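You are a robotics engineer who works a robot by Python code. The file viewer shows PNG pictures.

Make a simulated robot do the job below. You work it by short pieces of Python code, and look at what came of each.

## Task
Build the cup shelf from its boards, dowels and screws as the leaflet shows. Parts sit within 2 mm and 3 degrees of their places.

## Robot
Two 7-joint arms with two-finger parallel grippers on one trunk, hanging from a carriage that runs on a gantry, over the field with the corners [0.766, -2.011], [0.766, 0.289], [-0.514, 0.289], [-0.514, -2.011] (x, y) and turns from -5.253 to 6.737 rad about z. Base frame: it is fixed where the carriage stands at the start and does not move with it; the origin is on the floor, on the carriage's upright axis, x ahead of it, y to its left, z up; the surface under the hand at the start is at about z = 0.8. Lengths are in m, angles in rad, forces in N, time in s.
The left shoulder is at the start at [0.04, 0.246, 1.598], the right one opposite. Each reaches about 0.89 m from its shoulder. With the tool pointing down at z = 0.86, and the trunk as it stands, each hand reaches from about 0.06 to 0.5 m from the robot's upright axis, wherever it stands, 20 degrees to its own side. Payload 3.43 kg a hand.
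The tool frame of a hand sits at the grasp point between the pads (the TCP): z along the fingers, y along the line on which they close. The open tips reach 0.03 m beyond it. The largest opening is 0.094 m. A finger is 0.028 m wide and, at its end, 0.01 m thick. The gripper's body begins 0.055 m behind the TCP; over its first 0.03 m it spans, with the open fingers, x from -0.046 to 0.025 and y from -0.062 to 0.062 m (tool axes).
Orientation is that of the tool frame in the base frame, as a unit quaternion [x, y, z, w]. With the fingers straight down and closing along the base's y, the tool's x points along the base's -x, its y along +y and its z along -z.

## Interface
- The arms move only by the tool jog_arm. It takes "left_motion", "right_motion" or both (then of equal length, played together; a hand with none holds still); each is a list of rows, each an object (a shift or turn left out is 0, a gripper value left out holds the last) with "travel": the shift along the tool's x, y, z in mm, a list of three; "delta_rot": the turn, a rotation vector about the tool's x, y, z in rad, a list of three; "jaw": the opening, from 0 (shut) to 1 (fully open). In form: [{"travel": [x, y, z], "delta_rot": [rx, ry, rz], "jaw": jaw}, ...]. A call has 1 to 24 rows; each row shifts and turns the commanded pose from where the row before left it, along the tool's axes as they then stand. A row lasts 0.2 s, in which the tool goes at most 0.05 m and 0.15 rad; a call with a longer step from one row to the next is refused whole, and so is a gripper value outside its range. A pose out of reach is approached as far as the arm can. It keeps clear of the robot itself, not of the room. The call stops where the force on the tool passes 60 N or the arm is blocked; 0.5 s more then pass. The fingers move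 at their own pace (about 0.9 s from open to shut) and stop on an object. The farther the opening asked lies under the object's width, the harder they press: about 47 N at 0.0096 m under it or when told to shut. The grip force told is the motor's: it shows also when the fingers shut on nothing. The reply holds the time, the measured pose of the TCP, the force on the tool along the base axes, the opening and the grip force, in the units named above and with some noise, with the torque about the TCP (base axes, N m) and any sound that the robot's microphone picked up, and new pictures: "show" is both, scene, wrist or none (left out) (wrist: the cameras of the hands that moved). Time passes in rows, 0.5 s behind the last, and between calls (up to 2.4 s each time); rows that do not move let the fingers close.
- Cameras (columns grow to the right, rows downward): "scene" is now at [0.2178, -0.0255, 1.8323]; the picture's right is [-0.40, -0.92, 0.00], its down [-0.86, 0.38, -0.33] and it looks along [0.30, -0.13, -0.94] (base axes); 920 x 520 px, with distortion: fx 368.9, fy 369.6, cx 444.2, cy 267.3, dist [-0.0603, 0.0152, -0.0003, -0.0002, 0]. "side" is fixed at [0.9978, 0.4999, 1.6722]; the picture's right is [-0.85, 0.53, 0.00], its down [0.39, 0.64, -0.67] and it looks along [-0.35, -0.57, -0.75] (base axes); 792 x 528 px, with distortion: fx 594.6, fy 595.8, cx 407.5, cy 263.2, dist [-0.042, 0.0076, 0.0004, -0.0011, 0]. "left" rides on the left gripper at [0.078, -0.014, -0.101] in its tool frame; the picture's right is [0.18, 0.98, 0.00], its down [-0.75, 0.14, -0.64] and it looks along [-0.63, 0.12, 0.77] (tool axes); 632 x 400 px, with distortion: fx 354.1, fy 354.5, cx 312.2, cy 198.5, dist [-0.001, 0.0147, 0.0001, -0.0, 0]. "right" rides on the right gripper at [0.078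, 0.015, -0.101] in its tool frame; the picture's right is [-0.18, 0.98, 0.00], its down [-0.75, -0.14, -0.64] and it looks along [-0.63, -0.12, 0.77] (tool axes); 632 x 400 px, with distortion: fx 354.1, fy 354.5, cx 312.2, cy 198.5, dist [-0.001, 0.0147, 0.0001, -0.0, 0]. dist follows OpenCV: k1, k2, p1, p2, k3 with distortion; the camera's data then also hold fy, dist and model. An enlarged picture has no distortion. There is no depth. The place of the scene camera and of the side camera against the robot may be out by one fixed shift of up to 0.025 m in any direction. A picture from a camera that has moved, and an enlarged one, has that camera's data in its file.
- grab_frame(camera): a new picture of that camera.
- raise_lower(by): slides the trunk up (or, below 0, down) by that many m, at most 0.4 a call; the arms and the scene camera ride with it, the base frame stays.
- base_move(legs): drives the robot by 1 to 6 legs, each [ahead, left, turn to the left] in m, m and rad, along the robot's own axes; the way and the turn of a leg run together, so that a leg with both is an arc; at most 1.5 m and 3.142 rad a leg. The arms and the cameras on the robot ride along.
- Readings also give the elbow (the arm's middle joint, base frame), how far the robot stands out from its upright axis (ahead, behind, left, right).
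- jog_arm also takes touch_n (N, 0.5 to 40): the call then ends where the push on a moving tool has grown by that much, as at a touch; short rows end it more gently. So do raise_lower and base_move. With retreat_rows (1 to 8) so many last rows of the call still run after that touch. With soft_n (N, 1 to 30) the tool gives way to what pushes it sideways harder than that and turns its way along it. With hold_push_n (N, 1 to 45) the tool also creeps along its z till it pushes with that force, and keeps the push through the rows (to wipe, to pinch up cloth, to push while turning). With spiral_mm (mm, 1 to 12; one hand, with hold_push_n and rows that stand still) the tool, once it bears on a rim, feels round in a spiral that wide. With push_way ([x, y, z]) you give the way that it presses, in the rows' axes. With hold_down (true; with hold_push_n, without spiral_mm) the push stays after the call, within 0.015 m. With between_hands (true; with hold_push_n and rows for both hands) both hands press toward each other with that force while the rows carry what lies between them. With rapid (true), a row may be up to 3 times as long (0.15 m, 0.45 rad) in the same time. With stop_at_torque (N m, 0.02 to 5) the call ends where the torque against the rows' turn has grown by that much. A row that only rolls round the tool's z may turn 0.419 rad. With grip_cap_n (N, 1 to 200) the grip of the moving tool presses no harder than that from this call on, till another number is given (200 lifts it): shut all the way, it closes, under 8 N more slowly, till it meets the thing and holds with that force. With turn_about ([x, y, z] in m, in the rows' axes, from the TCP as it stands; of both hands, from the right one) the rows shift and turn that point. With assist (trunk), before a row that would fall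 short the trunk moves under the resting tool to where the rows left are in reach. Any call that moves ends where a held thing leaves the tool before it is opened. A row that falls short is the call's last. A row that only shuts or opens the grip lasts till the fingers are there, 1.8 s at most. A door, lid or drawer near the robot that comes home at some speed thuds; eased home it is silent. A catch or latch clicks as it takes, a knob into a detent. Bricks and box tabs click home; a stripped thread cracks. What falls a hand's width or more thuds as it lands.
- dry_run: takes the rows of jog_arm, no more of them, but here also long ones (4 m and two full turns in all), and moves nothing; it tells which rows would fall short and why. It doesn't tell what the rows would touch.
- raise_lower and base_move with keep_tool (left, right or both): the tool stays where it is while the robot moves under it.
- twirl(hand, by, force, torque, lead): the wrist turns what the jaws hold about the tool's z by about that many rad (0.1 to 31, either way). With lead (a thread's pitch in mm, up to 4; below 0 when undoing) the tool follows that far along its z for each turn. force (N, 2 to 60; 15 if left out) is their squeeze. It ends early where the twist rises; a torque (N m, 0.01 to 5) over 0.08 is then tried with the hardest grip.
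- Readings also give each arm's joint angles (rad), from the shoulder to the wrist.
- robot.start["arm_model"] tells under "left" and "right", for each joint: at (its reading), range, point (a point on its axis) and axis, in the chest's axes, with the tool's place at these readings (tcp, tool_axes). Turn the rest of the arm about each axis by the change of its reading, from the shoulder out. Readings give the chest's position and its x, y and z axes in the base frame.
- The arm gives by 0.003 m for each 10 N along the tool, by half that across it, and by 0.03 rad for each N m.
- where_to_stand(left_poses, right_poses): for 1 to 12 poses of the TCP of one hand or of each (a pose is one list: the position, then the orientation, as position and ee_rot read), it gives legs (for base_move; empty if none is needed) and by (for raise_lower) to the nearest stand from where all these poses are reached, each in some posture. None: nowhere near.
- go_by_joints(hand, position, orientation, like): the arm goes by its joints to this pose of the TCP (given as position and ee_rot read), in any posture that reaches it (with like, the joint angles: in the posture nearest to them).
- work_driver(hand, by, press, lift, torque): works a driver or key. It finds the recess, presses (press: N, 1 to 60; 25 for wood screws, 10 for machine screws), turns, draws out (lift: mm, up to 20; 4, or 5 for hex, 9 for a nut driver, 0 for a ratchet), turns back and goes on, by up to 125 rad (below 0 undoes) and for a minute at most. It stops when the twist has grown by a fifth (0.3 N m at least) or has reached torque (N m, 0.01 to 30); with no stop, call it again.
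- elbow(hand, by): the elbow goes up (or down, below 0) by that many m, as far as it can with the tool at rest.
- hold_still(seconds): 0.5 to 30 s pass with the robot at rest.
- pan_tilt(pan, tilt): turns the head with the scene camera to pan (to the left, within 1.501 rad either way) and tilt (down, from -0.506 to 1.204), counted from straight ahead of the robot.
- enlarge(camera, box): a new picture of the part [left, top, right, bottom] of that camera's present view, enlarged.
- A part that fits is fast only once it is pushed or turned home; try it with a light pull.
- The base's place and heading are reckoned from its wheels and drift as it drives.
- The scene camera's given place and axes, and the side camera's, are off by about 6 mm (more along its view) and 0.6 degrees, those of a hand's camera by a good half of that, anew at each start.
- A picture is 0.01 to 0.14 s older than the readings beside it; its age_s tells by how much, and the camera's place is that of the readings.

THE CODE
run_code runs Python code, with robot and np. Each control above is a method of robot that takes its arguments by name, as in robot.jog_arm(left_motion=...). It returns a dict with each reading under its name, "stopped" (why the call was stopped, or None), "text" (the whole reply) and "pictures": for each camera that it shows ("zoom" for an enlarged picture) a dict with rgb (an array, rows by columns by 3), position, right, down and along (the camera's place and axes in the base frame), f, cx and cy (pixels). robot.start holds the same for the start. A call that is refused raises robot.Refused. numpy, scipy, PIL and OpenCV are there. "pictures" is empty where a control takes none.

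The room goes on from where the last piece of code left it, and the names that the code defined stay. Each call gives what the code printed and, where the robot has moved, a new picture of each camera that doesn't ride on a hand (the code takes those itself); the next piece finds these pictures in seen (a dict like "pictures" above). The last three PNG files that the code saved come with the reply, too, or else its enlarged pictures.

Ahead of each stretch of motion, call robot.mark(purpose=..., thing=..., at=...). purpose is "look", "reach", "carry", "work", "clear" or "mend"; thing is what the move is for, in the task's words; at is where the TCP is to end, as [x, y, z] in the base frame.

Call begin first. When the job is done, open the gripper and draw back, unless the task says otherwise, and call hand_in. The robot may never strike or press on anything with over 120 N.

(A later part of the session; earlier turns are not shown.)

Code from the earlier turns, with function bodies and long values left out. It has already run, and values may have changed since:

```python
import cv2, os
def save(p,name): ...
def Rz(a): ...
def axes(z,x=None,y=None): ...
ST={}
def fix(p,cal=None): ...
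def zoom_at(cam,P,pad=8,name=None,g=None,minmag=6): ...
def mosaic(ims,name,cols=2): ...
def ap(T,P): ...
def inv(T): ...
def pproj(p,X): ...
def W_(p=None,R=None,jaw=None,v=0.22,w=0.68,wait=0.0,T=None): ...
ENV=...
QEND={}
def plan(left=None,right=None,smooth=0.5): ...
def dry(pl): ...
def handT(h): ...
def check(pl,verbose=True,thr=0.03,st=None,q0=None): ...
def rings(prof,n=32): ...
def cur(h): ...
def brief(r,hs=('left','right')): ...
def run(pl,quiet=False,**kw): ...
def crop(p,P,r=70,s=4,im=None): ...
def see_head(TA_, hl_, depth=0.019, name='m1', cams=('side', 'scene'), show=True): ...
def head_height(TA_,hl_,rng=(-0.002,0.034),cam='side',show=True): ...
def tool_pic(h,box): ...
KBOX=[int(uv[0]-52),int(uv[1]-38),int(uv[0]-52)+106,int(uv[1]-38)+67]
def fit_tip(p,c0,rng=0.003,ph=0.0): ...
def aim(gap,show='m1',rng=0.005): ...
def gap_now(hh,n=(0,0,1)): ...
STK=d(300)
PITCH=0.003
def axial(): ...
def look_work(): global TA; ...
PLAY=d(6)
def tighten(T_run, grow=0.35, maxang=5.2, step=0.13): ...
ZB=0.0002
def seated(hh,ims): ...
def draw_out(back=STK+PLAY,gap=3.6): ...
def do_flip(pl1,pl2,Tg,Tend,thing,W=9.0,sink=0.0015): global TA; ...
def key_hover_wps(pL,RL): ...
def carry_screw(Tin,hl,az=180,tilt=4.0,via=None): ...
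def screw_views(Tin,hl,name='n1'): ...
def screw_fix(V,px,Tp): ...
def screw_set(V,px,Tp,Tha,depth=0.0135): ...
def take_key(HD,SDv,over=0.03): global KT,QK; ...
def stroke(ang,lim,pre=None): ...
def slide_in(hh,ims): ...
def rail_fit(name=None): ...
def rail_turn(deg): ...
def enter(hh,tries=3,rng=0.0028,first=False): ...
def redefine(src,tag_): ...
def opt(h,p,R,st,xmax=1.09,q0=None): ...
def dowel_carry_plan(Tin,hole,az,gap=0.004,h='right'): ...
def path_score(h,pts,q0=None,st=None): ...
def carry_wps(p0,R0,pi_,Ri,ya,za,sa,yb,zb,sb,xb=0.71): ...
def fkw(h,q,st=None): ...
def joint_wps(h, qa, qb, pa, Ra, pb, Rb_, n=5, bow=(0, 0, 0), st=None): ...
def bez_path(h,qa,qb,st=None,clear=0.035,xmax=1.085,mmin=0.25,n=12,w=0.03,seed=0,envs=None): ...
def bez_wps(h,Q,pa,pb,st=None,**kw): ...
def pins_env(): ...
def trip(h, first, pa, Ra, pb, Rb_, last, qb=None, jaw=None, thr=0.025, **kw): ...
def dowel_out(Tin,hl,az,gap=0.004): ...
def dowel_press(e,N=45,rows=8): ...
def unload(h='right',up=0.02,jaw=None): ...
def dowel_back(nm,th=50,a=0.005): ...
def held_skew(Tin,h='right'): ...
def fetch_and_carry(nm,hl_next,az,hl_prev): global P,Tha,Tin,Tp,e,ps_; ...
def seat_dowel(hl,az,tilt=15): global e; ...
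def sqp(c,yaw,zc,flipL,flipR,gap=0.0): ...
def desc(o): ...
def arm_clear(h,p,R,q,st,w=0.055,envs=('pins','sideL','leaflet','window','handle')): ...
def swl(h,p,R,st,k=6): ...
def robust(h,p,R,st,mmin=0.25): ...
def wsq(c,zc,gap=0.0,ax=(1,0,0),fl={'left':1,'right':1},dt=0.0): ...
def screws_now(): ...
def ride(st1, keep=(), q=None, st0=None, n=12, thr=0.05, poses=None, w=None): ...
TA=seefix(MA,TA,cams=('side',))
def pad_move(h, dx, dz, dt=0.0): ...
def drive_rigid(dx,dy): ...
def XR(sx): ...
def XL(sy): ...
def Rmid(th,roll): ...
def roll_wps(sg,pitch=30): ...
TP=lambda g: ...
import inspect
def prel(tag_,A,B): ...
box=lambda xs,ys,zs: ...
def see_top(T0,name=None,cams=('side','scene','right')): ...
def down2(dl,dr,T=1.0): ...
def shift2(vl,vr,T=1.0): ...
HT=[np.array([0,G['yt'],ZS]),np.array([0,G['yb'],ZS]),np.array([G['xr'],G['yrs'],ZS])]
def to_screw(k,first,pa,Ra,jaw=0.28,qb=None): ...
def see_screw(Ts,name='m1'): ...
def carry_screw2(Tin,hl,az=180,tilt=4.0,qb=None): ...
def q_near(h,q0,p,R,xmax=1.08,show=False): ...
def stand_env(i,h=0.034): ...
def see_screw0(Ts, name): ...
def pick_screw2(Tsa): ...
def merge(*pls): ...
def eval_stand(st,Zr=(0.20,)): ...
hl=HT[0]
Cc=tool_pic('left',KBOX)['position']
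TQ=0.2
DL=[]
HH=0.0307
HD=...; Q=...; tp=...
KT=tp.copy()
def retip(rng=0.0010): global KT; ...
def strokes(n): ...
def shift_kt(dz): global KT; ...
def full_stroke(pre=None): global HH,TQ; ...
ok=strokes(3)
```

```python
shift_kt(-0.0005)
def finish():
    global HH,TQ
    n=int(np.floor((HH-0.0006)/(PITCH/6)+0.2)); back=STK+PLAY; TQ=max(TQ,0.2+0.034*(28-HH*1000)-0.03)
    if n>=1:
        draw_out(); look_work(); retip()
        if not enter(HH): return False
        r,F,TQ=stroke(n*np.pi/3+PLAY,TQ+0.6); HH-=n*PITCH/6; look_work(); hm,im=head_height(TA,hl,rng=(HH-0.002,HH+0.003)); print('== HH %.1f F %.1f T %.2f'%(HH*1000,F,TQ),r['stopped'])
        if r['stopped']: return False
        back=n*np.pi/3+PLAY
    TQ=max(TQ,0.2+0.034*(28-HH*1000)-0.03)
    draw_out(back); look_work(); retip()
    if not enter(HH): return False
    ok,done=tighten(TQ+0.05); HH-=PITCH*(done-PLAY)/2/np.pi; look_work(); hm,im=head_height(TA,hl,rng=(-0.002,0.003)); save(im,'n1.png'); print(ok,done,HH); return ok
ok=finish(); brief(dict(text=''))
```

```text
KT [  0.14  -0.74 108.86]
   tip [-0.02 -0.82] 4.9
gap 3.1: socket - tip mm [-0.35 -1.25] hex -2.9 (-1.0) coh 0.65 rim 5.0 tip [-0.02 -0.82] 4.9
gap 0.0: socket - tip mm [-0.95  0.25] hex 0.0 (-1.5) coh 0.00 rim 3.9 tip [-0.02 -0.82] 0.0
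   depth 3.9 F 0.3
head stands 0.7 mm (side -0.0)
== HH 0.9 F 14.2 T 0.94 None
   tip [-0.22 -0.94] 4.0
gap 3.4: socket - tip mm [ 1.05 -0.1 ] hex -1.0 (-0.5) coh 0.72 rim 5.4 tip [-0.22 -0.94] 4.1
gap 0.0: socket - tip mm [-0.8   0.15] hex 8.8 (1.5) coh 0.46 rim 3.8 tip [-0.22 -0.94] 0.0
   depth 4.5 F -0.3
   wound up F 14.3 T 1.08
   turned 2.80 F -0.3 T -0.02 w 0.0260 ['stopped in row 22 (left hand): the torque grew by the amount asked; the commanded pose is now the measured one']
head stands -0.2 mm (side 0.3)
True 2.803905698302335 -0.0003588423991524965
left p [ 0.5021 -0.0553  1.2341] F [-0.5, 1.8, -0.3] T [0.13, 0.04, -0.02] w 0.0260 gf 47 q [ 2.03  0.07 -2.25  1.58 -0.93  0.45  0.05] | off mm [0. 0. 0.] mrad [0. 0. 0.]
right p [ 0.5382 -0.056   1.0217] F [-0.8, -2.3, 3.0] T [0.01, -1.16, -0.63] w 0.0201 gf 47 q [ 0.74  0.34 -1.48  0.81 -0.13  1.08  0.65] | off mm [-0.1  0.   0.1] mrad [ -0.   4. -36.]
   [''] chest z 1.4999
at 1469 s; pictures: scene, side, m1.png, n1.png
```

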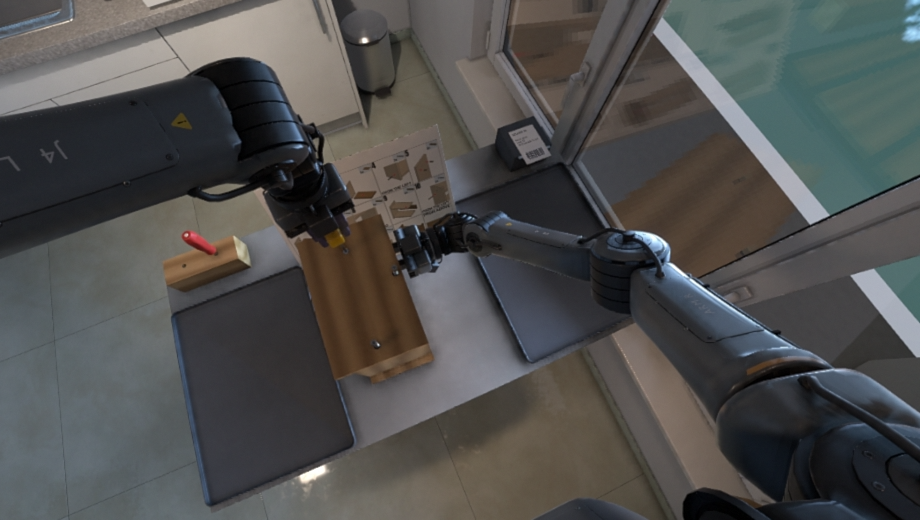

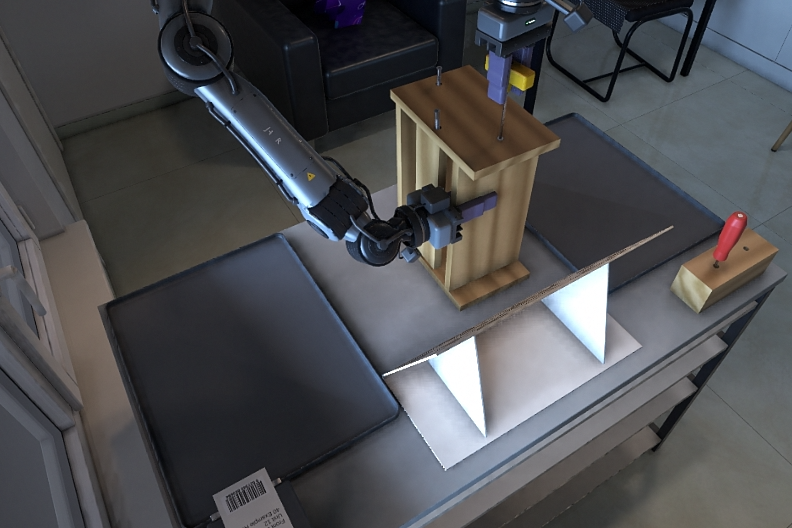

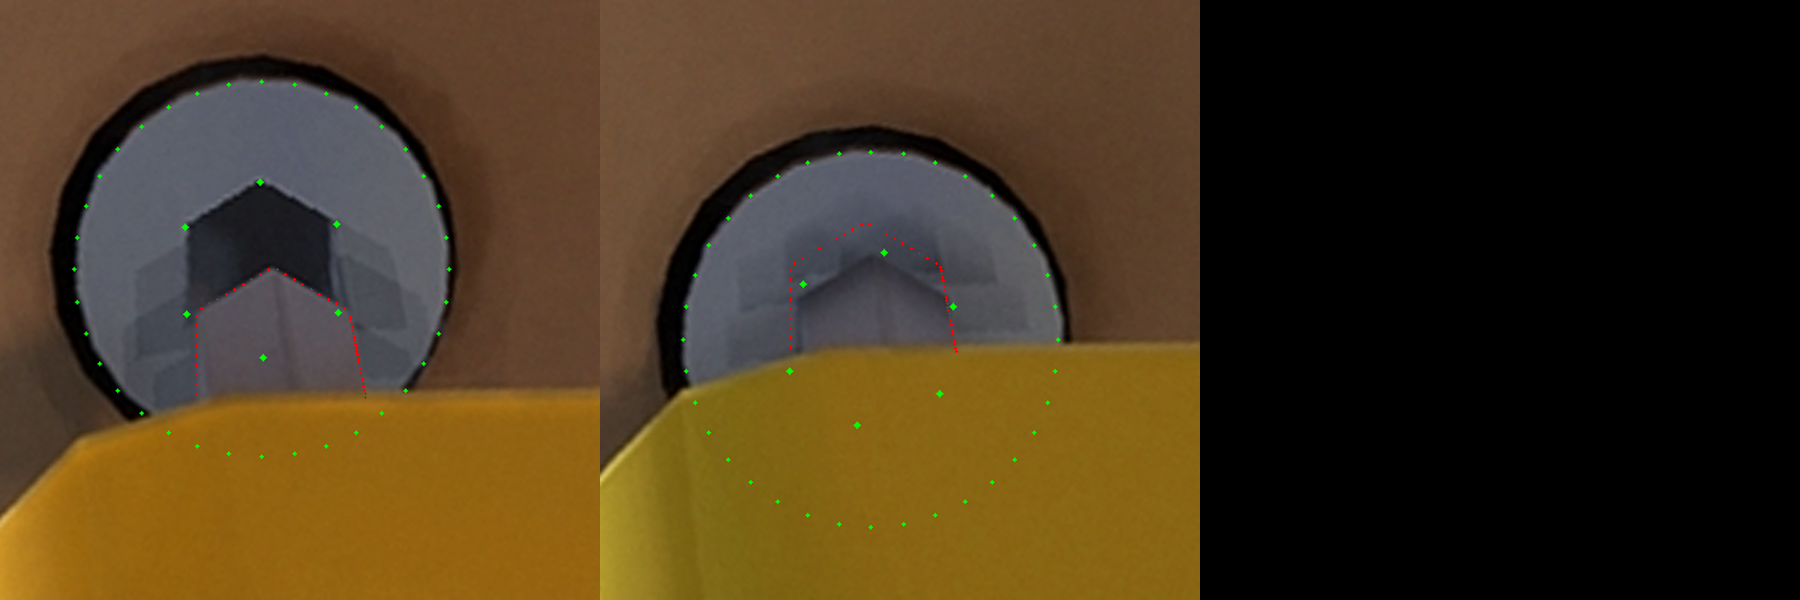

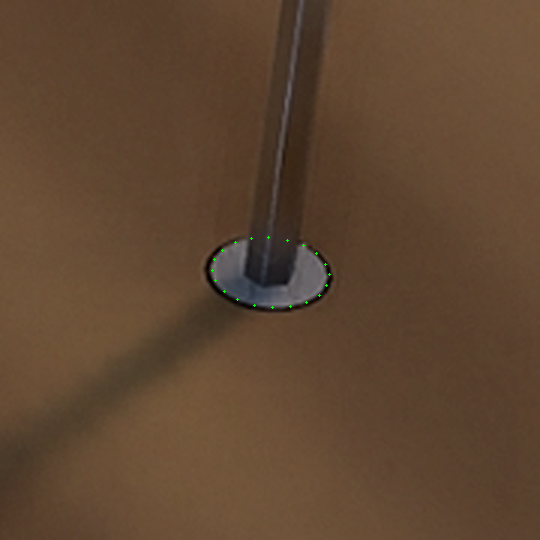

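```python
def to_next(i):
    global hl,HD,HH
    hl=HT[i]; look_work(); HD=see_head(TA,hl,name='n1'); HH=(HD-ap(TA,hl))[2]; assert 0.028<HH<0.036
    p0,R0=cur('left'); R0v=axes([0,0,-1],x=R0[:,0]); t0=p0+R0@KT
    def pose(tip,a): R=R0v@Rz(-a); return tip-R@KT,R
    back=2.6-ST['left_joint angles'][6]
    for it in range(2):
        tips=[(t0+[0,0,0.010],0,0.05),(t0+[0,0,0.034]+0.25*(HD-t0)*[1,1,0],0.3,0.2),(np.r_[(t0+0.7*(HD-t0))[:2],HD[2]+0.018],0.65,0.2),(HD+[0,0,0.014],0.97,0.1),(HD+[0,0,0.005+ZB],1,0.02)]
        pl=plan(left=[W_(*pose(t,s*back),v=v) for t,s,v in tips],smooth=0.25); rep=check(pl,thr=0.02,verbose=it==1)
        if it==0: back+=2.6-QEND['left'][6]
    r=dry(pl); return pl,'every row' in r['text']
ENV.pop('scr0',None); pl,ok=to_next(2); print(ok)
if ok:
    robot.mark(purpose='reach',thing='screw',at=[float(v) for v in pl['left'][-1][0]]); r=run(pl)
    look_work(); HD=see_head(TA,hl,name='n1'); HH=(HD-ap(TA,hl))[2]; retip(); e,ph,im,inf=aim(gap_now(HH),'n2'); print(np.round(1000*(ap(inv(handT('left')),HD)-KT),1))
```

```text
head [ 0.5706 -0.1283  1.1606] err mm 0.13 from hole mm [ 2.4 -0.7 31. ]
left 23 rows, margin 0.02 (j5@22), short 0.000, q [ 1.79  0.08 -1.7   1.63 -1.45  0.21  2.6 ] elbow [ 0.29 -0.19  1.57]
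  near: ['left held-sideR -2mm@0', 'left held-scr2 -0mm@22', 'left held-shB 14mm@0']
dry: every row is in reach
True
left p [ 0.571  -0.1278  1.274 ] F [0.0, -0.3, -0.6] T [0.02, 0.01, -0.04] w 0.0256 gf 47 q [ 1.96  0.04 -1.91  1.68 -1.21  0.36  2.68] | off mm [ 1.3  0.3 -0.6] mrad [-1.  1.  1.]
   ['time: 1474.3'] chest z 1.4996
head [ 0.5712 -0.1286  1.1603] err mm 0.09 from hole mm [ 2.2 -1.2 30.7]
   tip [ 0.06 -0.78] 4.4
gap 4.8: socket - tip mm [ 0.1  -0.55] hex 15.0 (9.0) coh 0.66 rim 4.6 tip [ 0.1  -0.78] 4.3
[ 0.4 -0.5  5.4]
at 1478 s; pictures: scene, side, n1.png, n2.png
```

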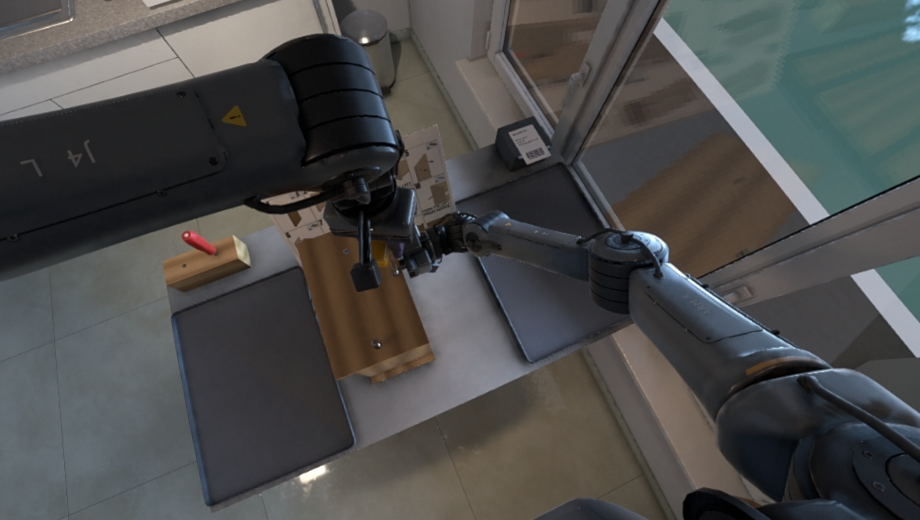

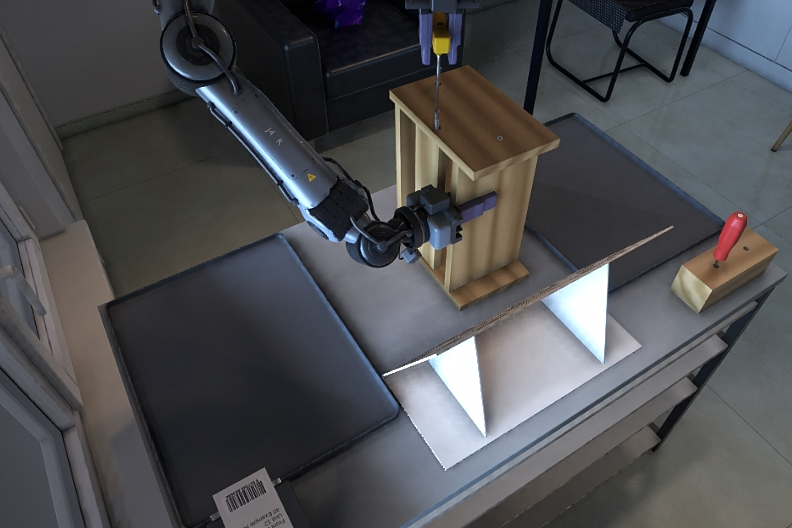

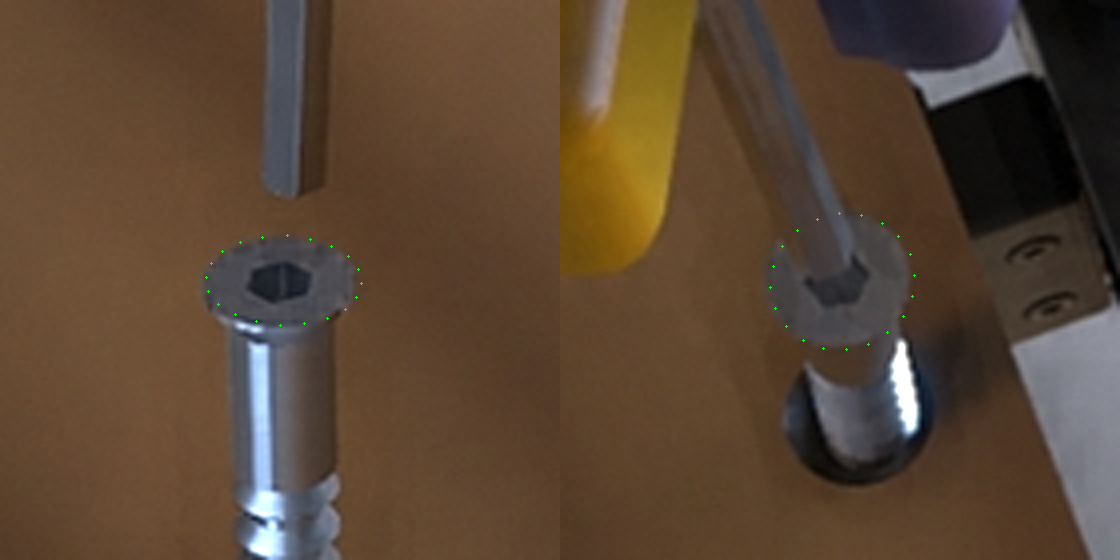

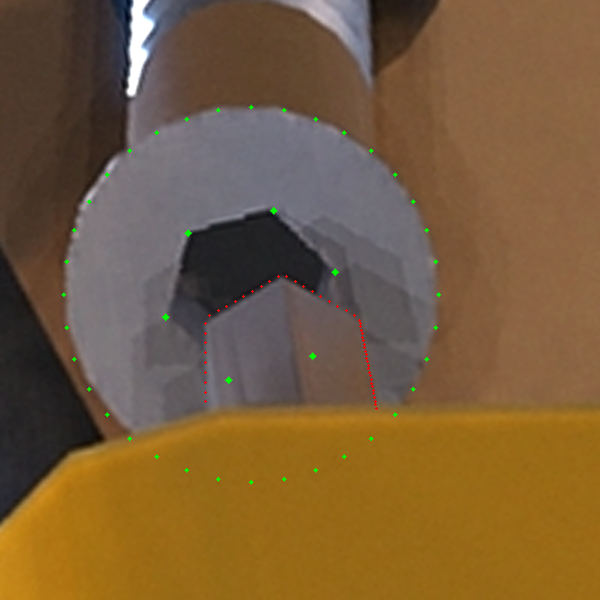

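```python
tw=ap(handT('left'),KT); pv=[fix(zoom_at(c,[tw],5)) for c in ('side','scene')]
Tk=handT('left')
def hexm(): return dict(boxes=[],hull=None)
ims=[]
for p in pv:
    im=np.clip(crop(p,[tw],50,8).astype(float)*1.5,0,255).astype(np.uint8); c=np.round(pproj(p,tw[None]).mean(0)).astype(int)
    for dz,col in ((0,(0,255,0)),(-0.002,(255,0,0))):
        kt=Cc+(KT-Cc)*((KT[2]+dz-Cc[2])/(KT[2]-Cc[2]))
        for u,v in (pproj(p,ap(Tk,kt+rings([(0.00231,0)],6)))-c+50+0.5)*8-0.5: cv2.circle(im,(int(round(u)),int(round(v))),3,col,-1)
    for u,v in (pproj(p,HD+rings([(0.005,0)],24))-c+50+0.5)*8-0.5: cv2.circle(im,(int(round(u)),int(round(v))),2,(0,255,255),-1)
    ims.append(im)
ps=zoom_at('side',ap(Tk,[[0,0,-0.05],[0,0,0.04]]),10); ims.append(ps['rgb'])
mosaic(ims,'tip313',3)
```

```text
at 1483 s; pictures: none, as the robot has not moved
```

View /tmp/tip313.png

```text
The path /tmp/tip313.png does not exist. Please provide a valid path.
```

```python
import os; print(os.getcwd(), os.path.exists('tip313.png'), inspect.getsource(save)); mosaic(ims,'tip314',3)
```

```text
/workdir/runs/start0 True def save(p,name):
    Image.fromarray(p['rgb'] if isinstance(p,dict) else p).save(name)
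at 1483 s; pictures: none, as the robot has not moved
```

View /workdir/runs/start0/tip314.png

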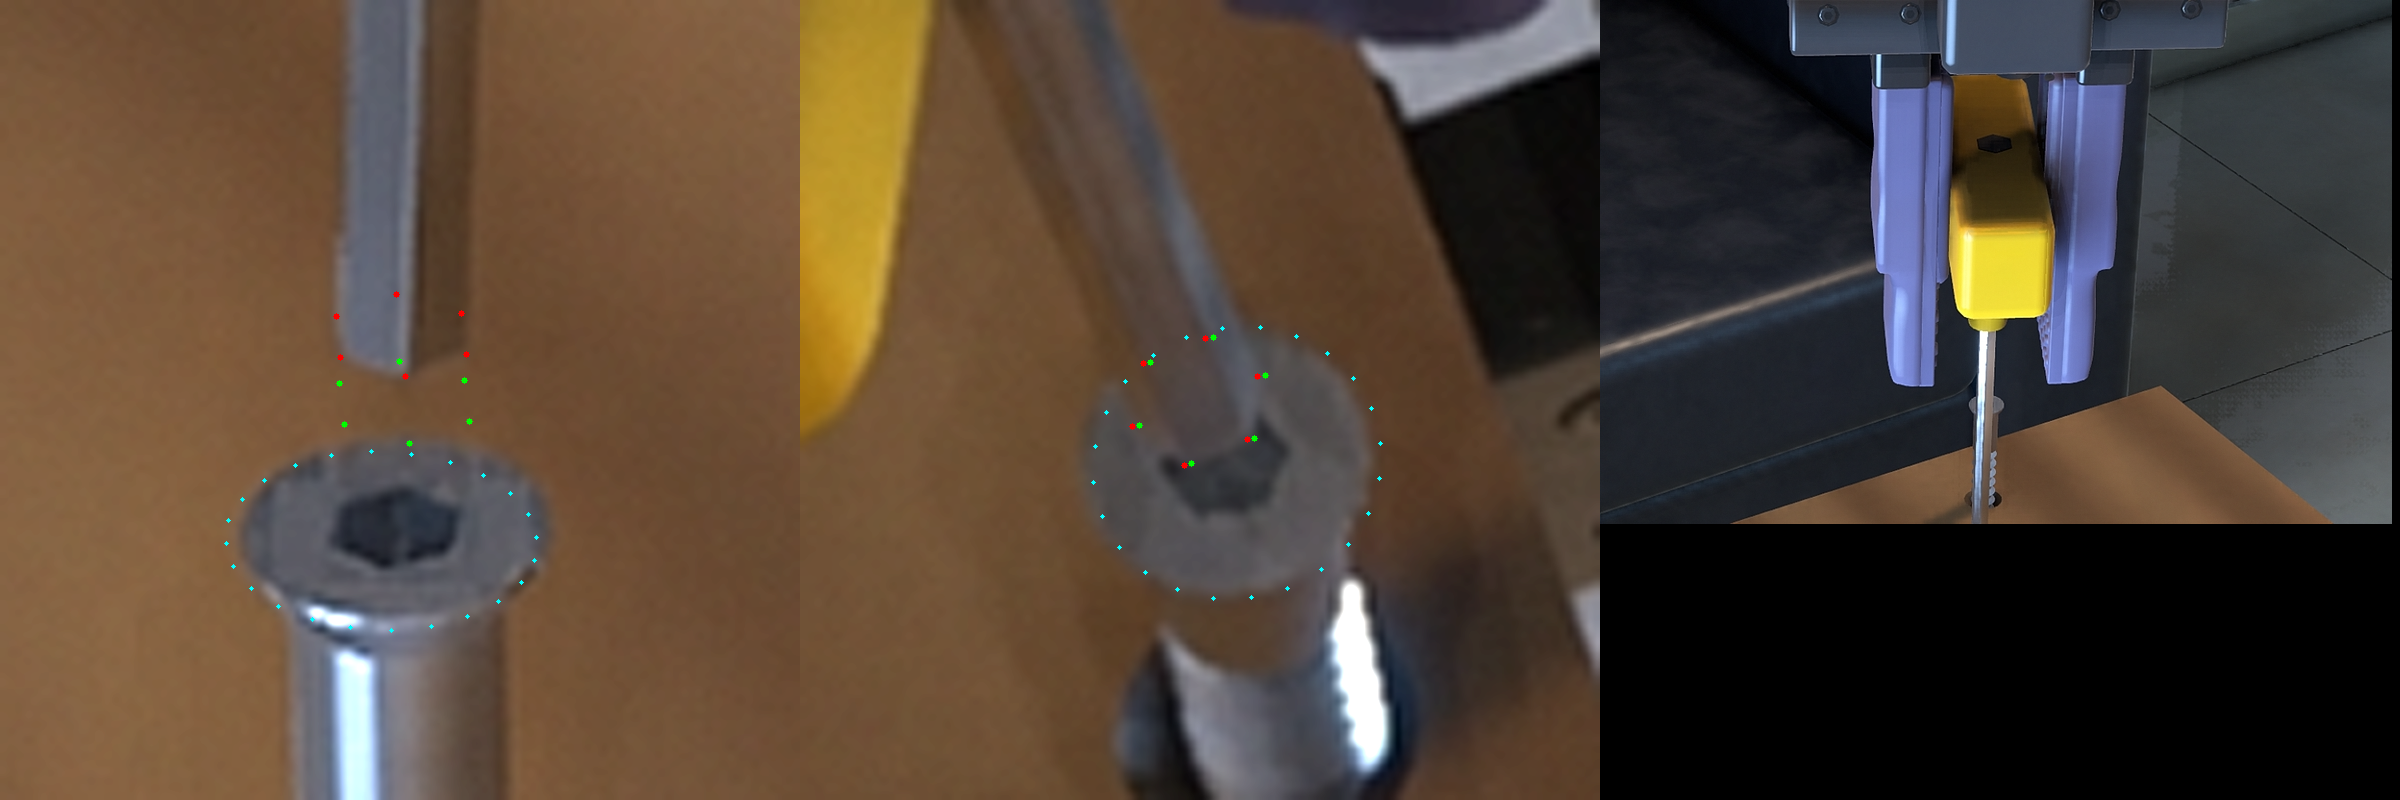

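```python
shift_kt(-0.0018)
def retip(rng=0.0010):
    global KT
    p=tool_pic('left',KBOX); tp,Q,s3=fit_tip(p,KT[:2],rng)
    if s3>3.8 and np.abs(tp[:2]-KT[:2]).max()<rng*0.95:
        dz=np.clip(0.85*(tp[0]-KT[0])/0.37,-0.0008,0.0005); KT=Cc+(tp-Cc)*((tp[2]+dz-Cc[2])/(tp[2]-Cc[2]))
    print('   tip',np.round(1000*tp[:2],2),'%.1f'%s3,'KT',np.round(KT*1000,2))
PRESS=24; TQ=0.2; EB=np.array([0.0001,0.0002]); HH=0.0308
robot.mark(purpose='work',thing='screw',at=[float(v) for v in ap(TA,hl)+[0,0,0.107]])
lean=(ap(TA,hl)-HD)*[1,1,0]
ok=enter(HH,first=True); print(ok); brief(dict(text=''),['left'])
```

```text
KT [  0.71  -0.89 107.06]
gap 6.5: socket - tip mm [-0.35 -0.  ] hex 14.6 (12.0) coh 0.66 rim 4.6 tip [ 0.67 -0.85] 3.9
gap 3.7: socket - tip mm [-0.75 -0.45] hex 0.1 (-2.0) coh 0.75 rim 4.3 tip [ 0.63 -0.85] 4.4
gap 0.0: socket - tip mm [-0.65  0.15] hex 24.6 (-1.0) coh 0.42 rim 3.4 tip [ 0.71 -0.89] 0.0
   depth 1.9 F 6.1
True
left p [ 0.5719 -0.1266  1.2658] F [-0.2, -1.0, 6.1] T [-0.03, 0.11, -0.02] w 0.0255 gf 47 q [ 1.96  0.02 -1.94  1.67 -1.18  0.36  2.44] | off mm [0.6 1.  3.1] mrad [-1.  3.  6.]
   [''] chest z 1.4998
at 1486 s; pictures: scene, side, m1.png
```

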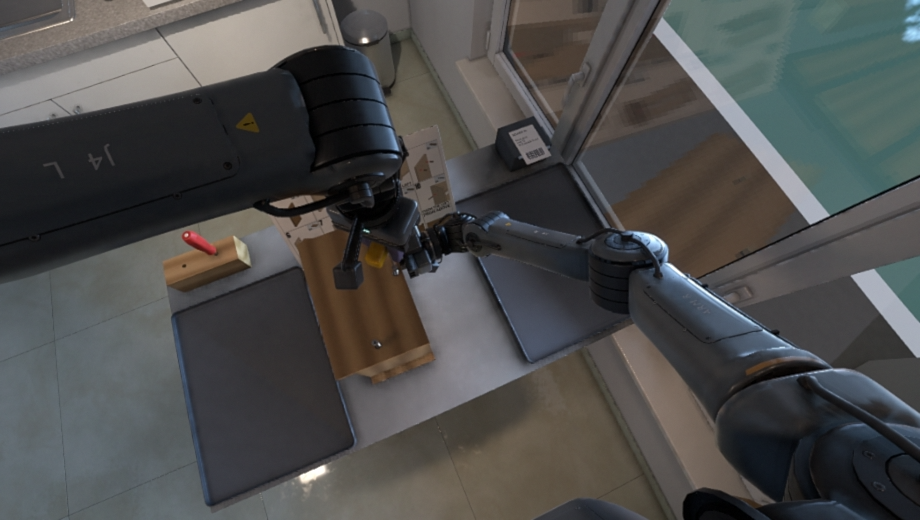

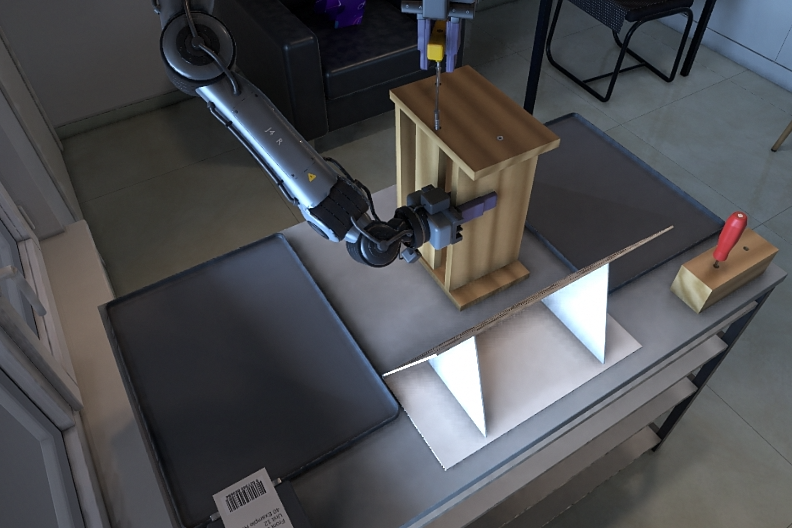

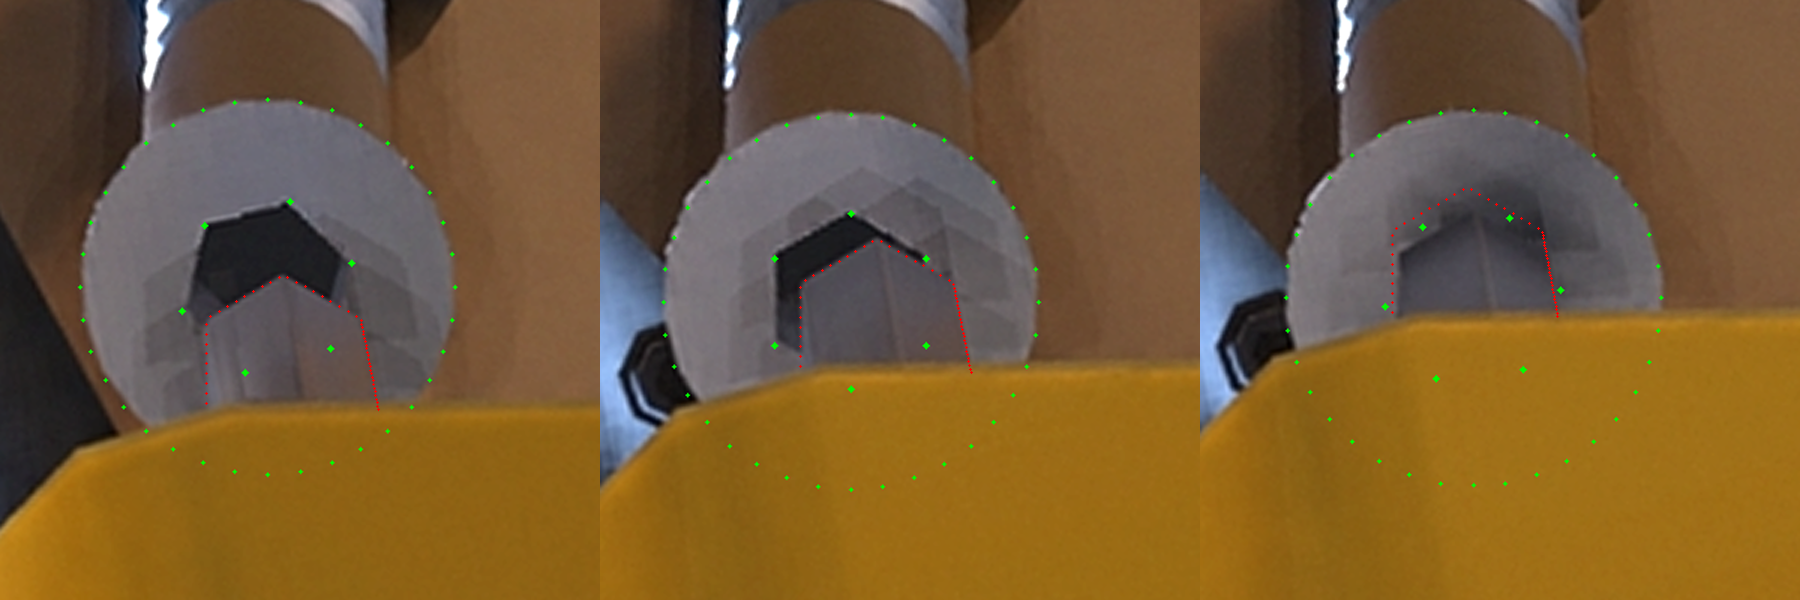

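```python
ok=full_stroke(0.9*lean); print(ok); PRESS=17; EB=np.array([0.00015,0.0003])
if ok:
    draw_out(); look_work(); HD=see_head(TA,hl,depth=0.05-HH,name='n1'); retip()
    e,ph,im,inf=aim(gap_now(HH),'n2')
```

```text
head stands 28.2 mm (side -0.0)
== t 1489 HH 28.4 F 20.1 T 0.23 w 0.0255 q7 -2.5 None right [1.0, -0.7, 0.4] [0.02, -0.54, 0.14]
True
head [ 0.5687 -0.1277  1.1579] err mm 0.26 from hole mm [-0.6 -0.2 28.1]
   tip [ 0.67 -0.85] 4.8 KT [  0.71  -0.85 106.97]
gap 3.1: socket - tip mm [1.05 0.1 ] hex 1.1 (1.5) coh 0.63 rim 4.7 tip [ 0.71 -0.85] 4.8
at 1494 s; pictures: scene, side, n1.png, n2.png
```

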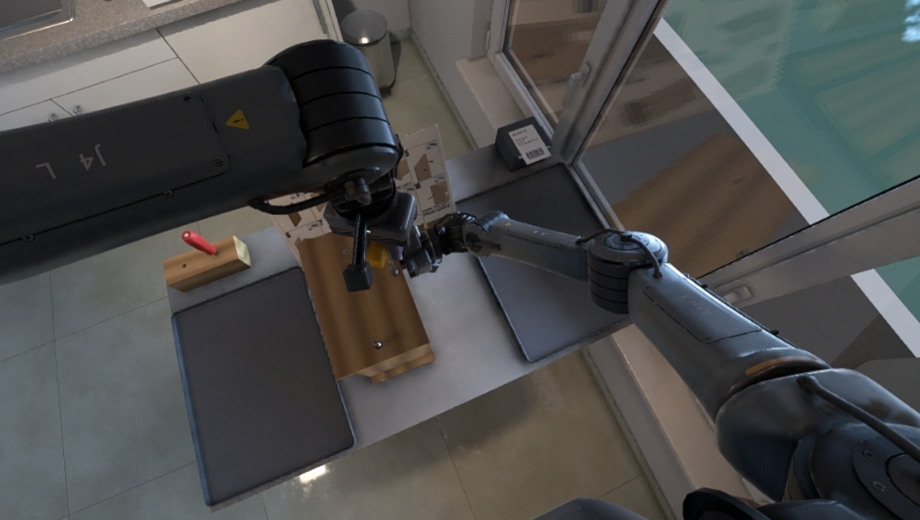

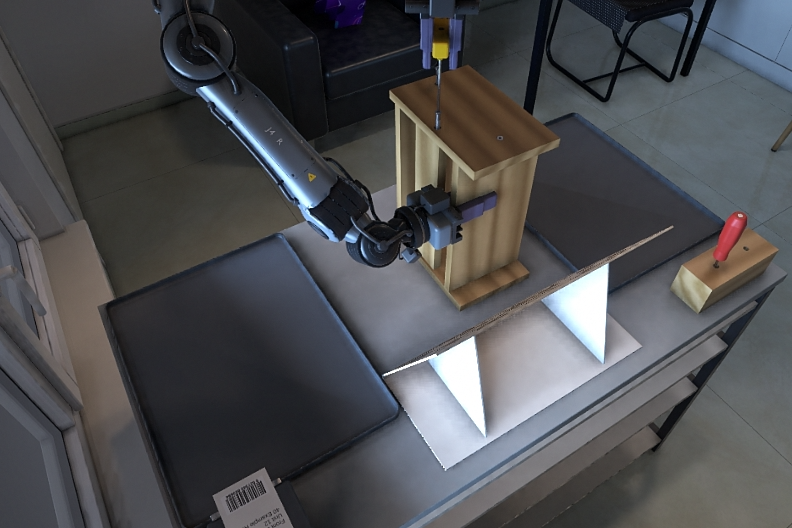

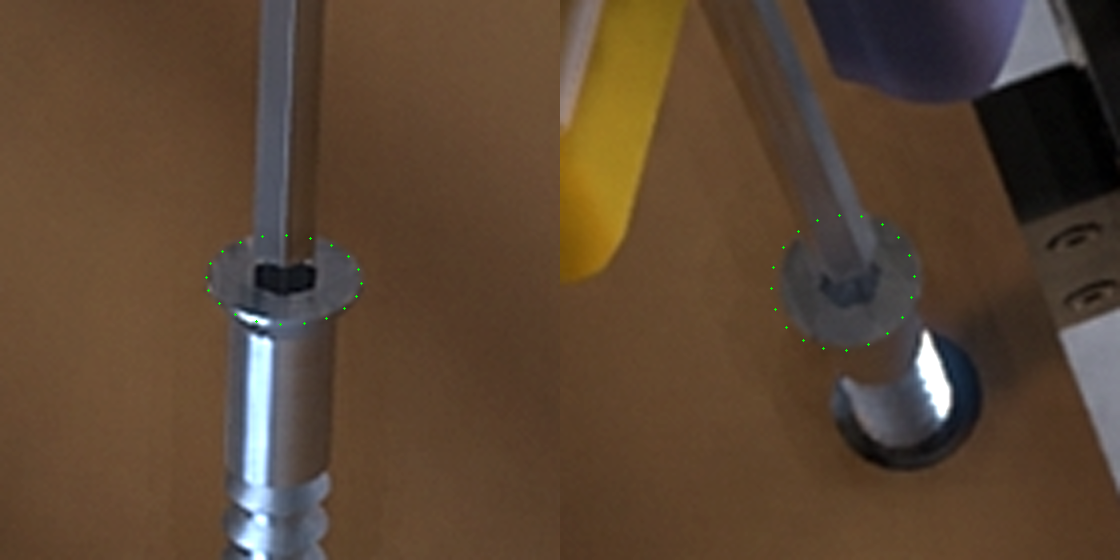

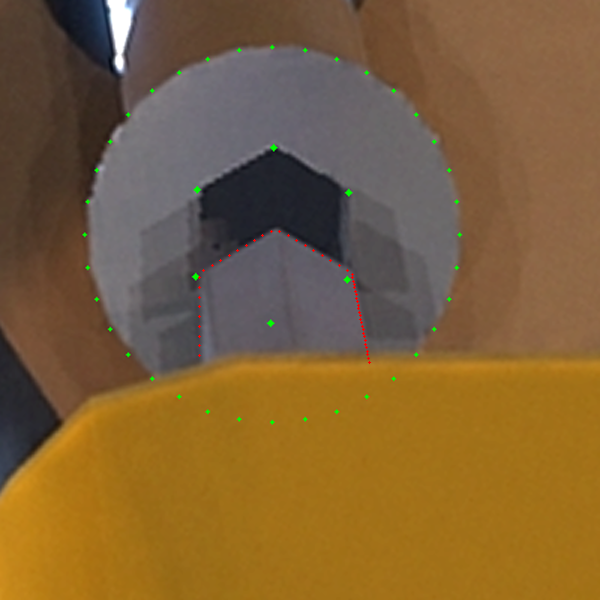

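```python
ok=enter(HH) and full_stroke()
if ok: ok=strokes(4)
print(ok,HH)
```

```text
gap 3.1: socket - tip mm [1.1 0.1] hex 1.0 (2.5) coh 0.63 rim 4.6 tip [ 0.71 -0.85] 4.8
gap 0.0: socket - tip mm [-0.9  0.2] hex 0.0 (2.0) coh 0.00 rim 3.2 tip [ 0.71 -0.85] 0.0
   depth 3.7 F 2.7
head stands 25.8 mm (side 0.3)
== t 1498 HH 25.8 F 15.1 T 0.26 w 0.0255 q7 -2.48 None right [1.1, -0.8, 1.0] [0.05, -0.17, -0.25]
   tip [ 0.75 -0.85] 4.7 KT [  0.71  -0.85 107.06]
gap 3.4: socket - tip mm [0.35 0.55] hex 1.2 (3.0) coh 0.62 rim 4.5 tip [ 0.71 -0.85] 4.7
gap 0.0: socket - tip mm [-0.9  0.2] hex 0.0 (1.5) coh 0.00 rim 3.1 tip [ 0.71 -0.85] 0.0
   depth 3.1 F 4.9
head stands 23.3 mm (side 0.3)
== t 1507 HH 23.3 F 14.8 T 0.41 w 0.0255 q7 -2.46 None right [0.2, -0.7, 0.1] [0.05, 0.2, -0.08]
   tip [ 1.55 -1.05] 4.4 KT [  1.37  -1.02 107.56]
gap 3.2: socket - tip mm [-1.2   0.15] hex -14.0 (1.5) coh 0.13 rim 4.5 tip [ 1.41 -1.02] 4.5
gap 0.0: socket - tip mm [1.25 0.3 ] hex 24.0 (-28.0) coh 0.35 rim 0.9 tip [ 1.37 -1.02] 0.0
   depth 3.1 F 6.0
halt
False 0.023330771840391937
at 1511 s; pictures: scene, side, m1.png
```

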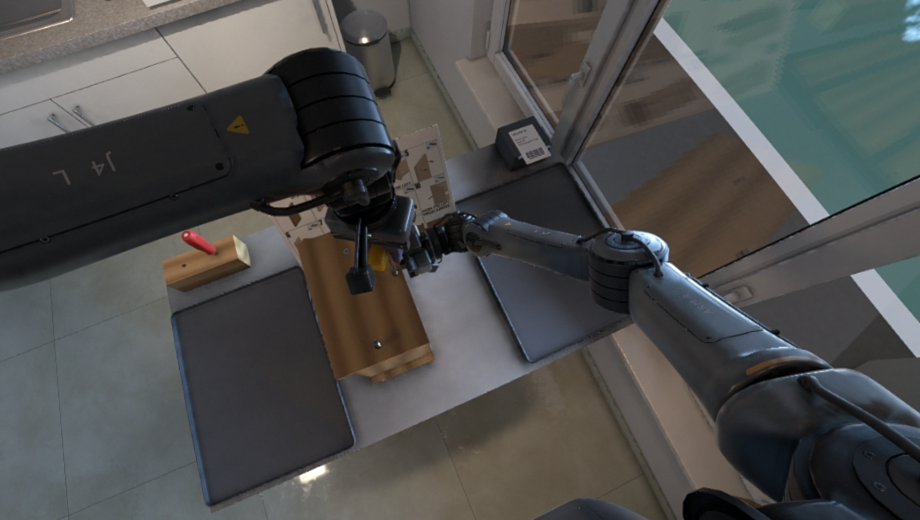

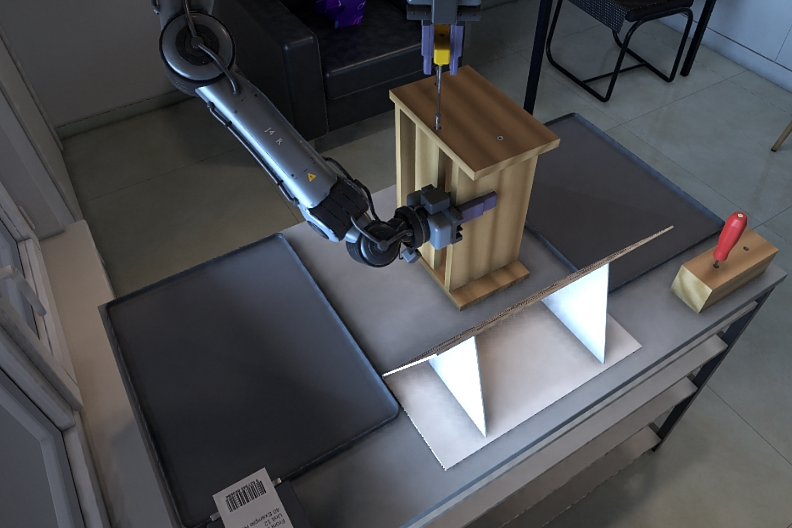

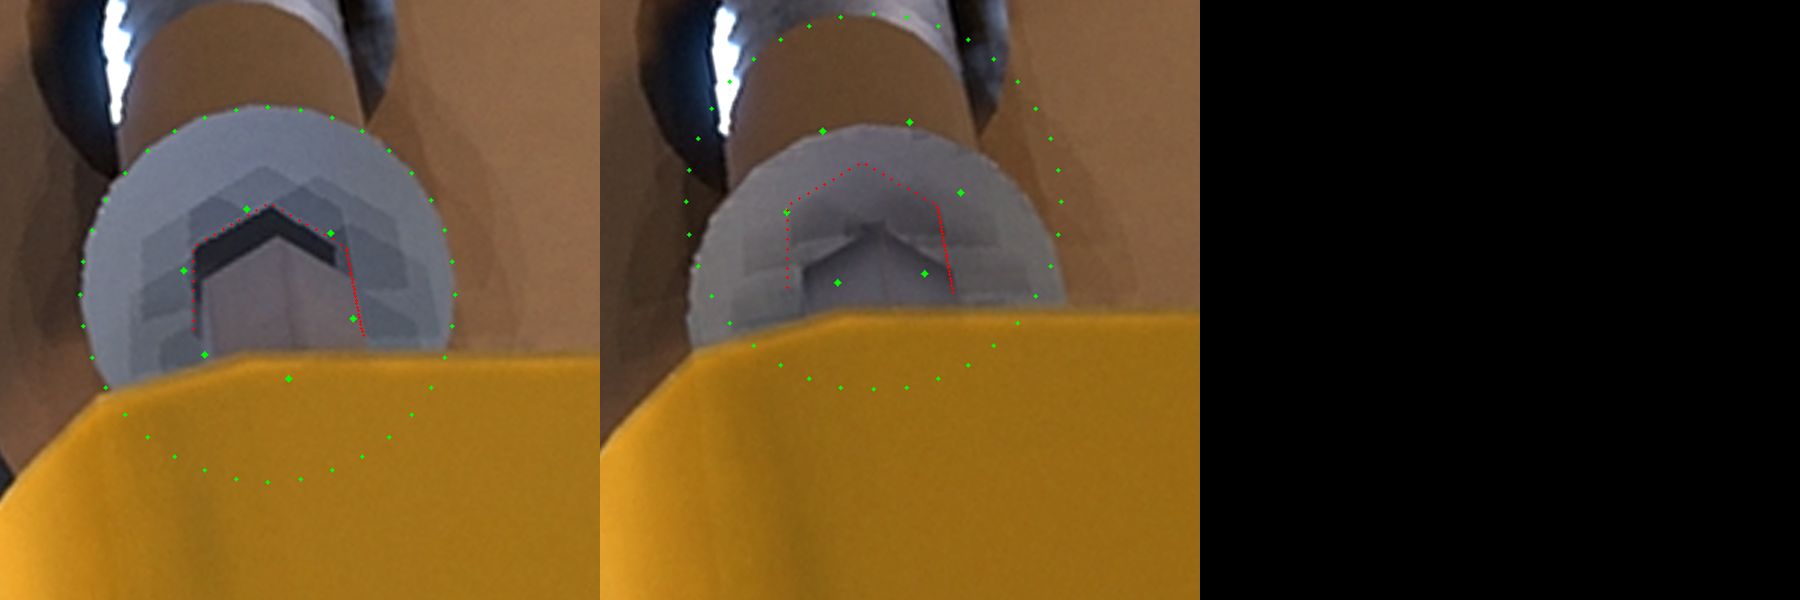

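```python
KT=np.array([0.00071,-0.00085,0.10706])
def retip(rng=0.0004):
    global KT
    p=tool_pic('left',KBOX); tp,Q,s3=fit_tip(p,KT[:2]-[0.0001,0],rng); dd=tp[:2]-KT[:2]
    if s3>3.8 and -0.00055<dd[0]<0.0002 and abs(dd[1])<0.0004:
        dz=np.clip(0.85*dd[0]/0.37,-0.0008,0.0005); KT=Cc+(tp-Cc)*((tp[2]+dz-Cc[2])/(tp[2]-Cc[2]))
    print('   tip',np.round(1000*tp[:2],2),'%.1f'%s3,'KT',np.round(KT*1000,2))
ok,e2,dz,inf=seated(HH,[]); print(ok)
if ok: ok=full_stroke()
if ok: ok=strokes(4)
print(ok,HH)
```

```text
gap 0.0: socket - tip mm [-0.9  0.2] hex 0.0 (3.0) coh 0.00 rim 2.9 tip [ 0.71 -0.85] 0.0
   depth 2.6 F 6.0
True
head stands 20.8 mm (side 0.3)
== t 1514 HH 20.8 F 12.9 T 0.08 w 0.0255 q7 -2.49 None right [0.4, -0.6, -0.4] [0.09, -0.1, -0.27]
   tip [ 0.77 -0.81] 4.5 KT [  0.72  -0.8  107.2 ]
gap 2.8: socket - tip mm [ 1.55 -1.4 ] hex 1.7 (-1.5) coh 0.78 rim 5.0 tip [ 0.72 -0.76] 3.6
gap 0.0: socket - tip mm [-0.9  0.2] hex -12.7 (3.5) coh 0.26 rim 3.1 tip [ 0.72 -0.8 ] 0.0
   depth 2.8 F 2.2
head stands 18.3 mm (side 0.3)
== t 1527 HH 18.3 F 15.0 T 0.56 w 0.0255 q7 -2.49 None right [-1.1, -1.5, 0.1] [-0.01, -0.02, -0.32]
   tip [ 0.74 -0.84] 4.5 KT [  0.72  -0.84 107.24]
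gap 3.2: socket - tip mm [-0.3  0.4] hex 1.8 (0.0) coh 0.48 rim 4.3 tip [ 0.72 -0.84] 4.4
gap 0.0: socket - tip mm [-0.9   0.25] hex 0.0 (3.0) coh 0.00 rim 3.1 tip [ 0.72 -0.84] 0.0
   depth 2.3 F 4.0
head stands 15.9 mm (side 0.3)
== t 1535 HH 15.9 F 15.3 T 0.63 w 0.0255 q7 -2.46 None right [0.5, 0.8, 0.2] [0.07, 0.66, 0.01]
   tip [ 0.7  -0.84] 4.7 KT [  0.72  -0.84 107.2 ]
gap 3.8: socket - tip mm [-0.65 -0.75] hex -1.1 (2.0) coh 0.58 rim 4.2 tip [ 0.72 -0.84] 4.6
gap 0.0: socket - tip mm [-0.9  0.2] hex 0.0 (3.5) coh 0.00 rim 3.0 tip [ 0.72 -0.84] 0.0
   depth 2.5 F 4.4
head stands 13.4 mm (side 0.3)
== t 1545 HH 13.4 F 17.6 T 0.70 w 0.0255 q7 -2.48 None right [1.1, -0.9, -0.2] [0.08, 0.76, -0.16]
   tip [ 0.74 -0.88] 4.8 KT [  0.72  -0.88 107.24]
gap 3.3: socket - tip mm [0.2 0.6] hex 0.2 (0.0) coh 0.67 rim 4.8 tip [ 0.72 -0.88] 4.9
gap 0.0: socket - tip mm [-0.9   0.25] hex 24.9 (2.0) coh 0.64 rim 3.3 tip [ 0.72 -0.88] 0.0
   depth 3.3 F 4.8
head stands 10.9 mm (side 0.3)
== t 1554 HH 10.9 F 15.3 T 0.78 w 0.0255 q7 -2.46 None right [1.7, -0.3, 0.4] [0.06, 0.19, -0.16]
True 0.010855122546685001
at 1555 s; pictures: scene, side, m1.png
```

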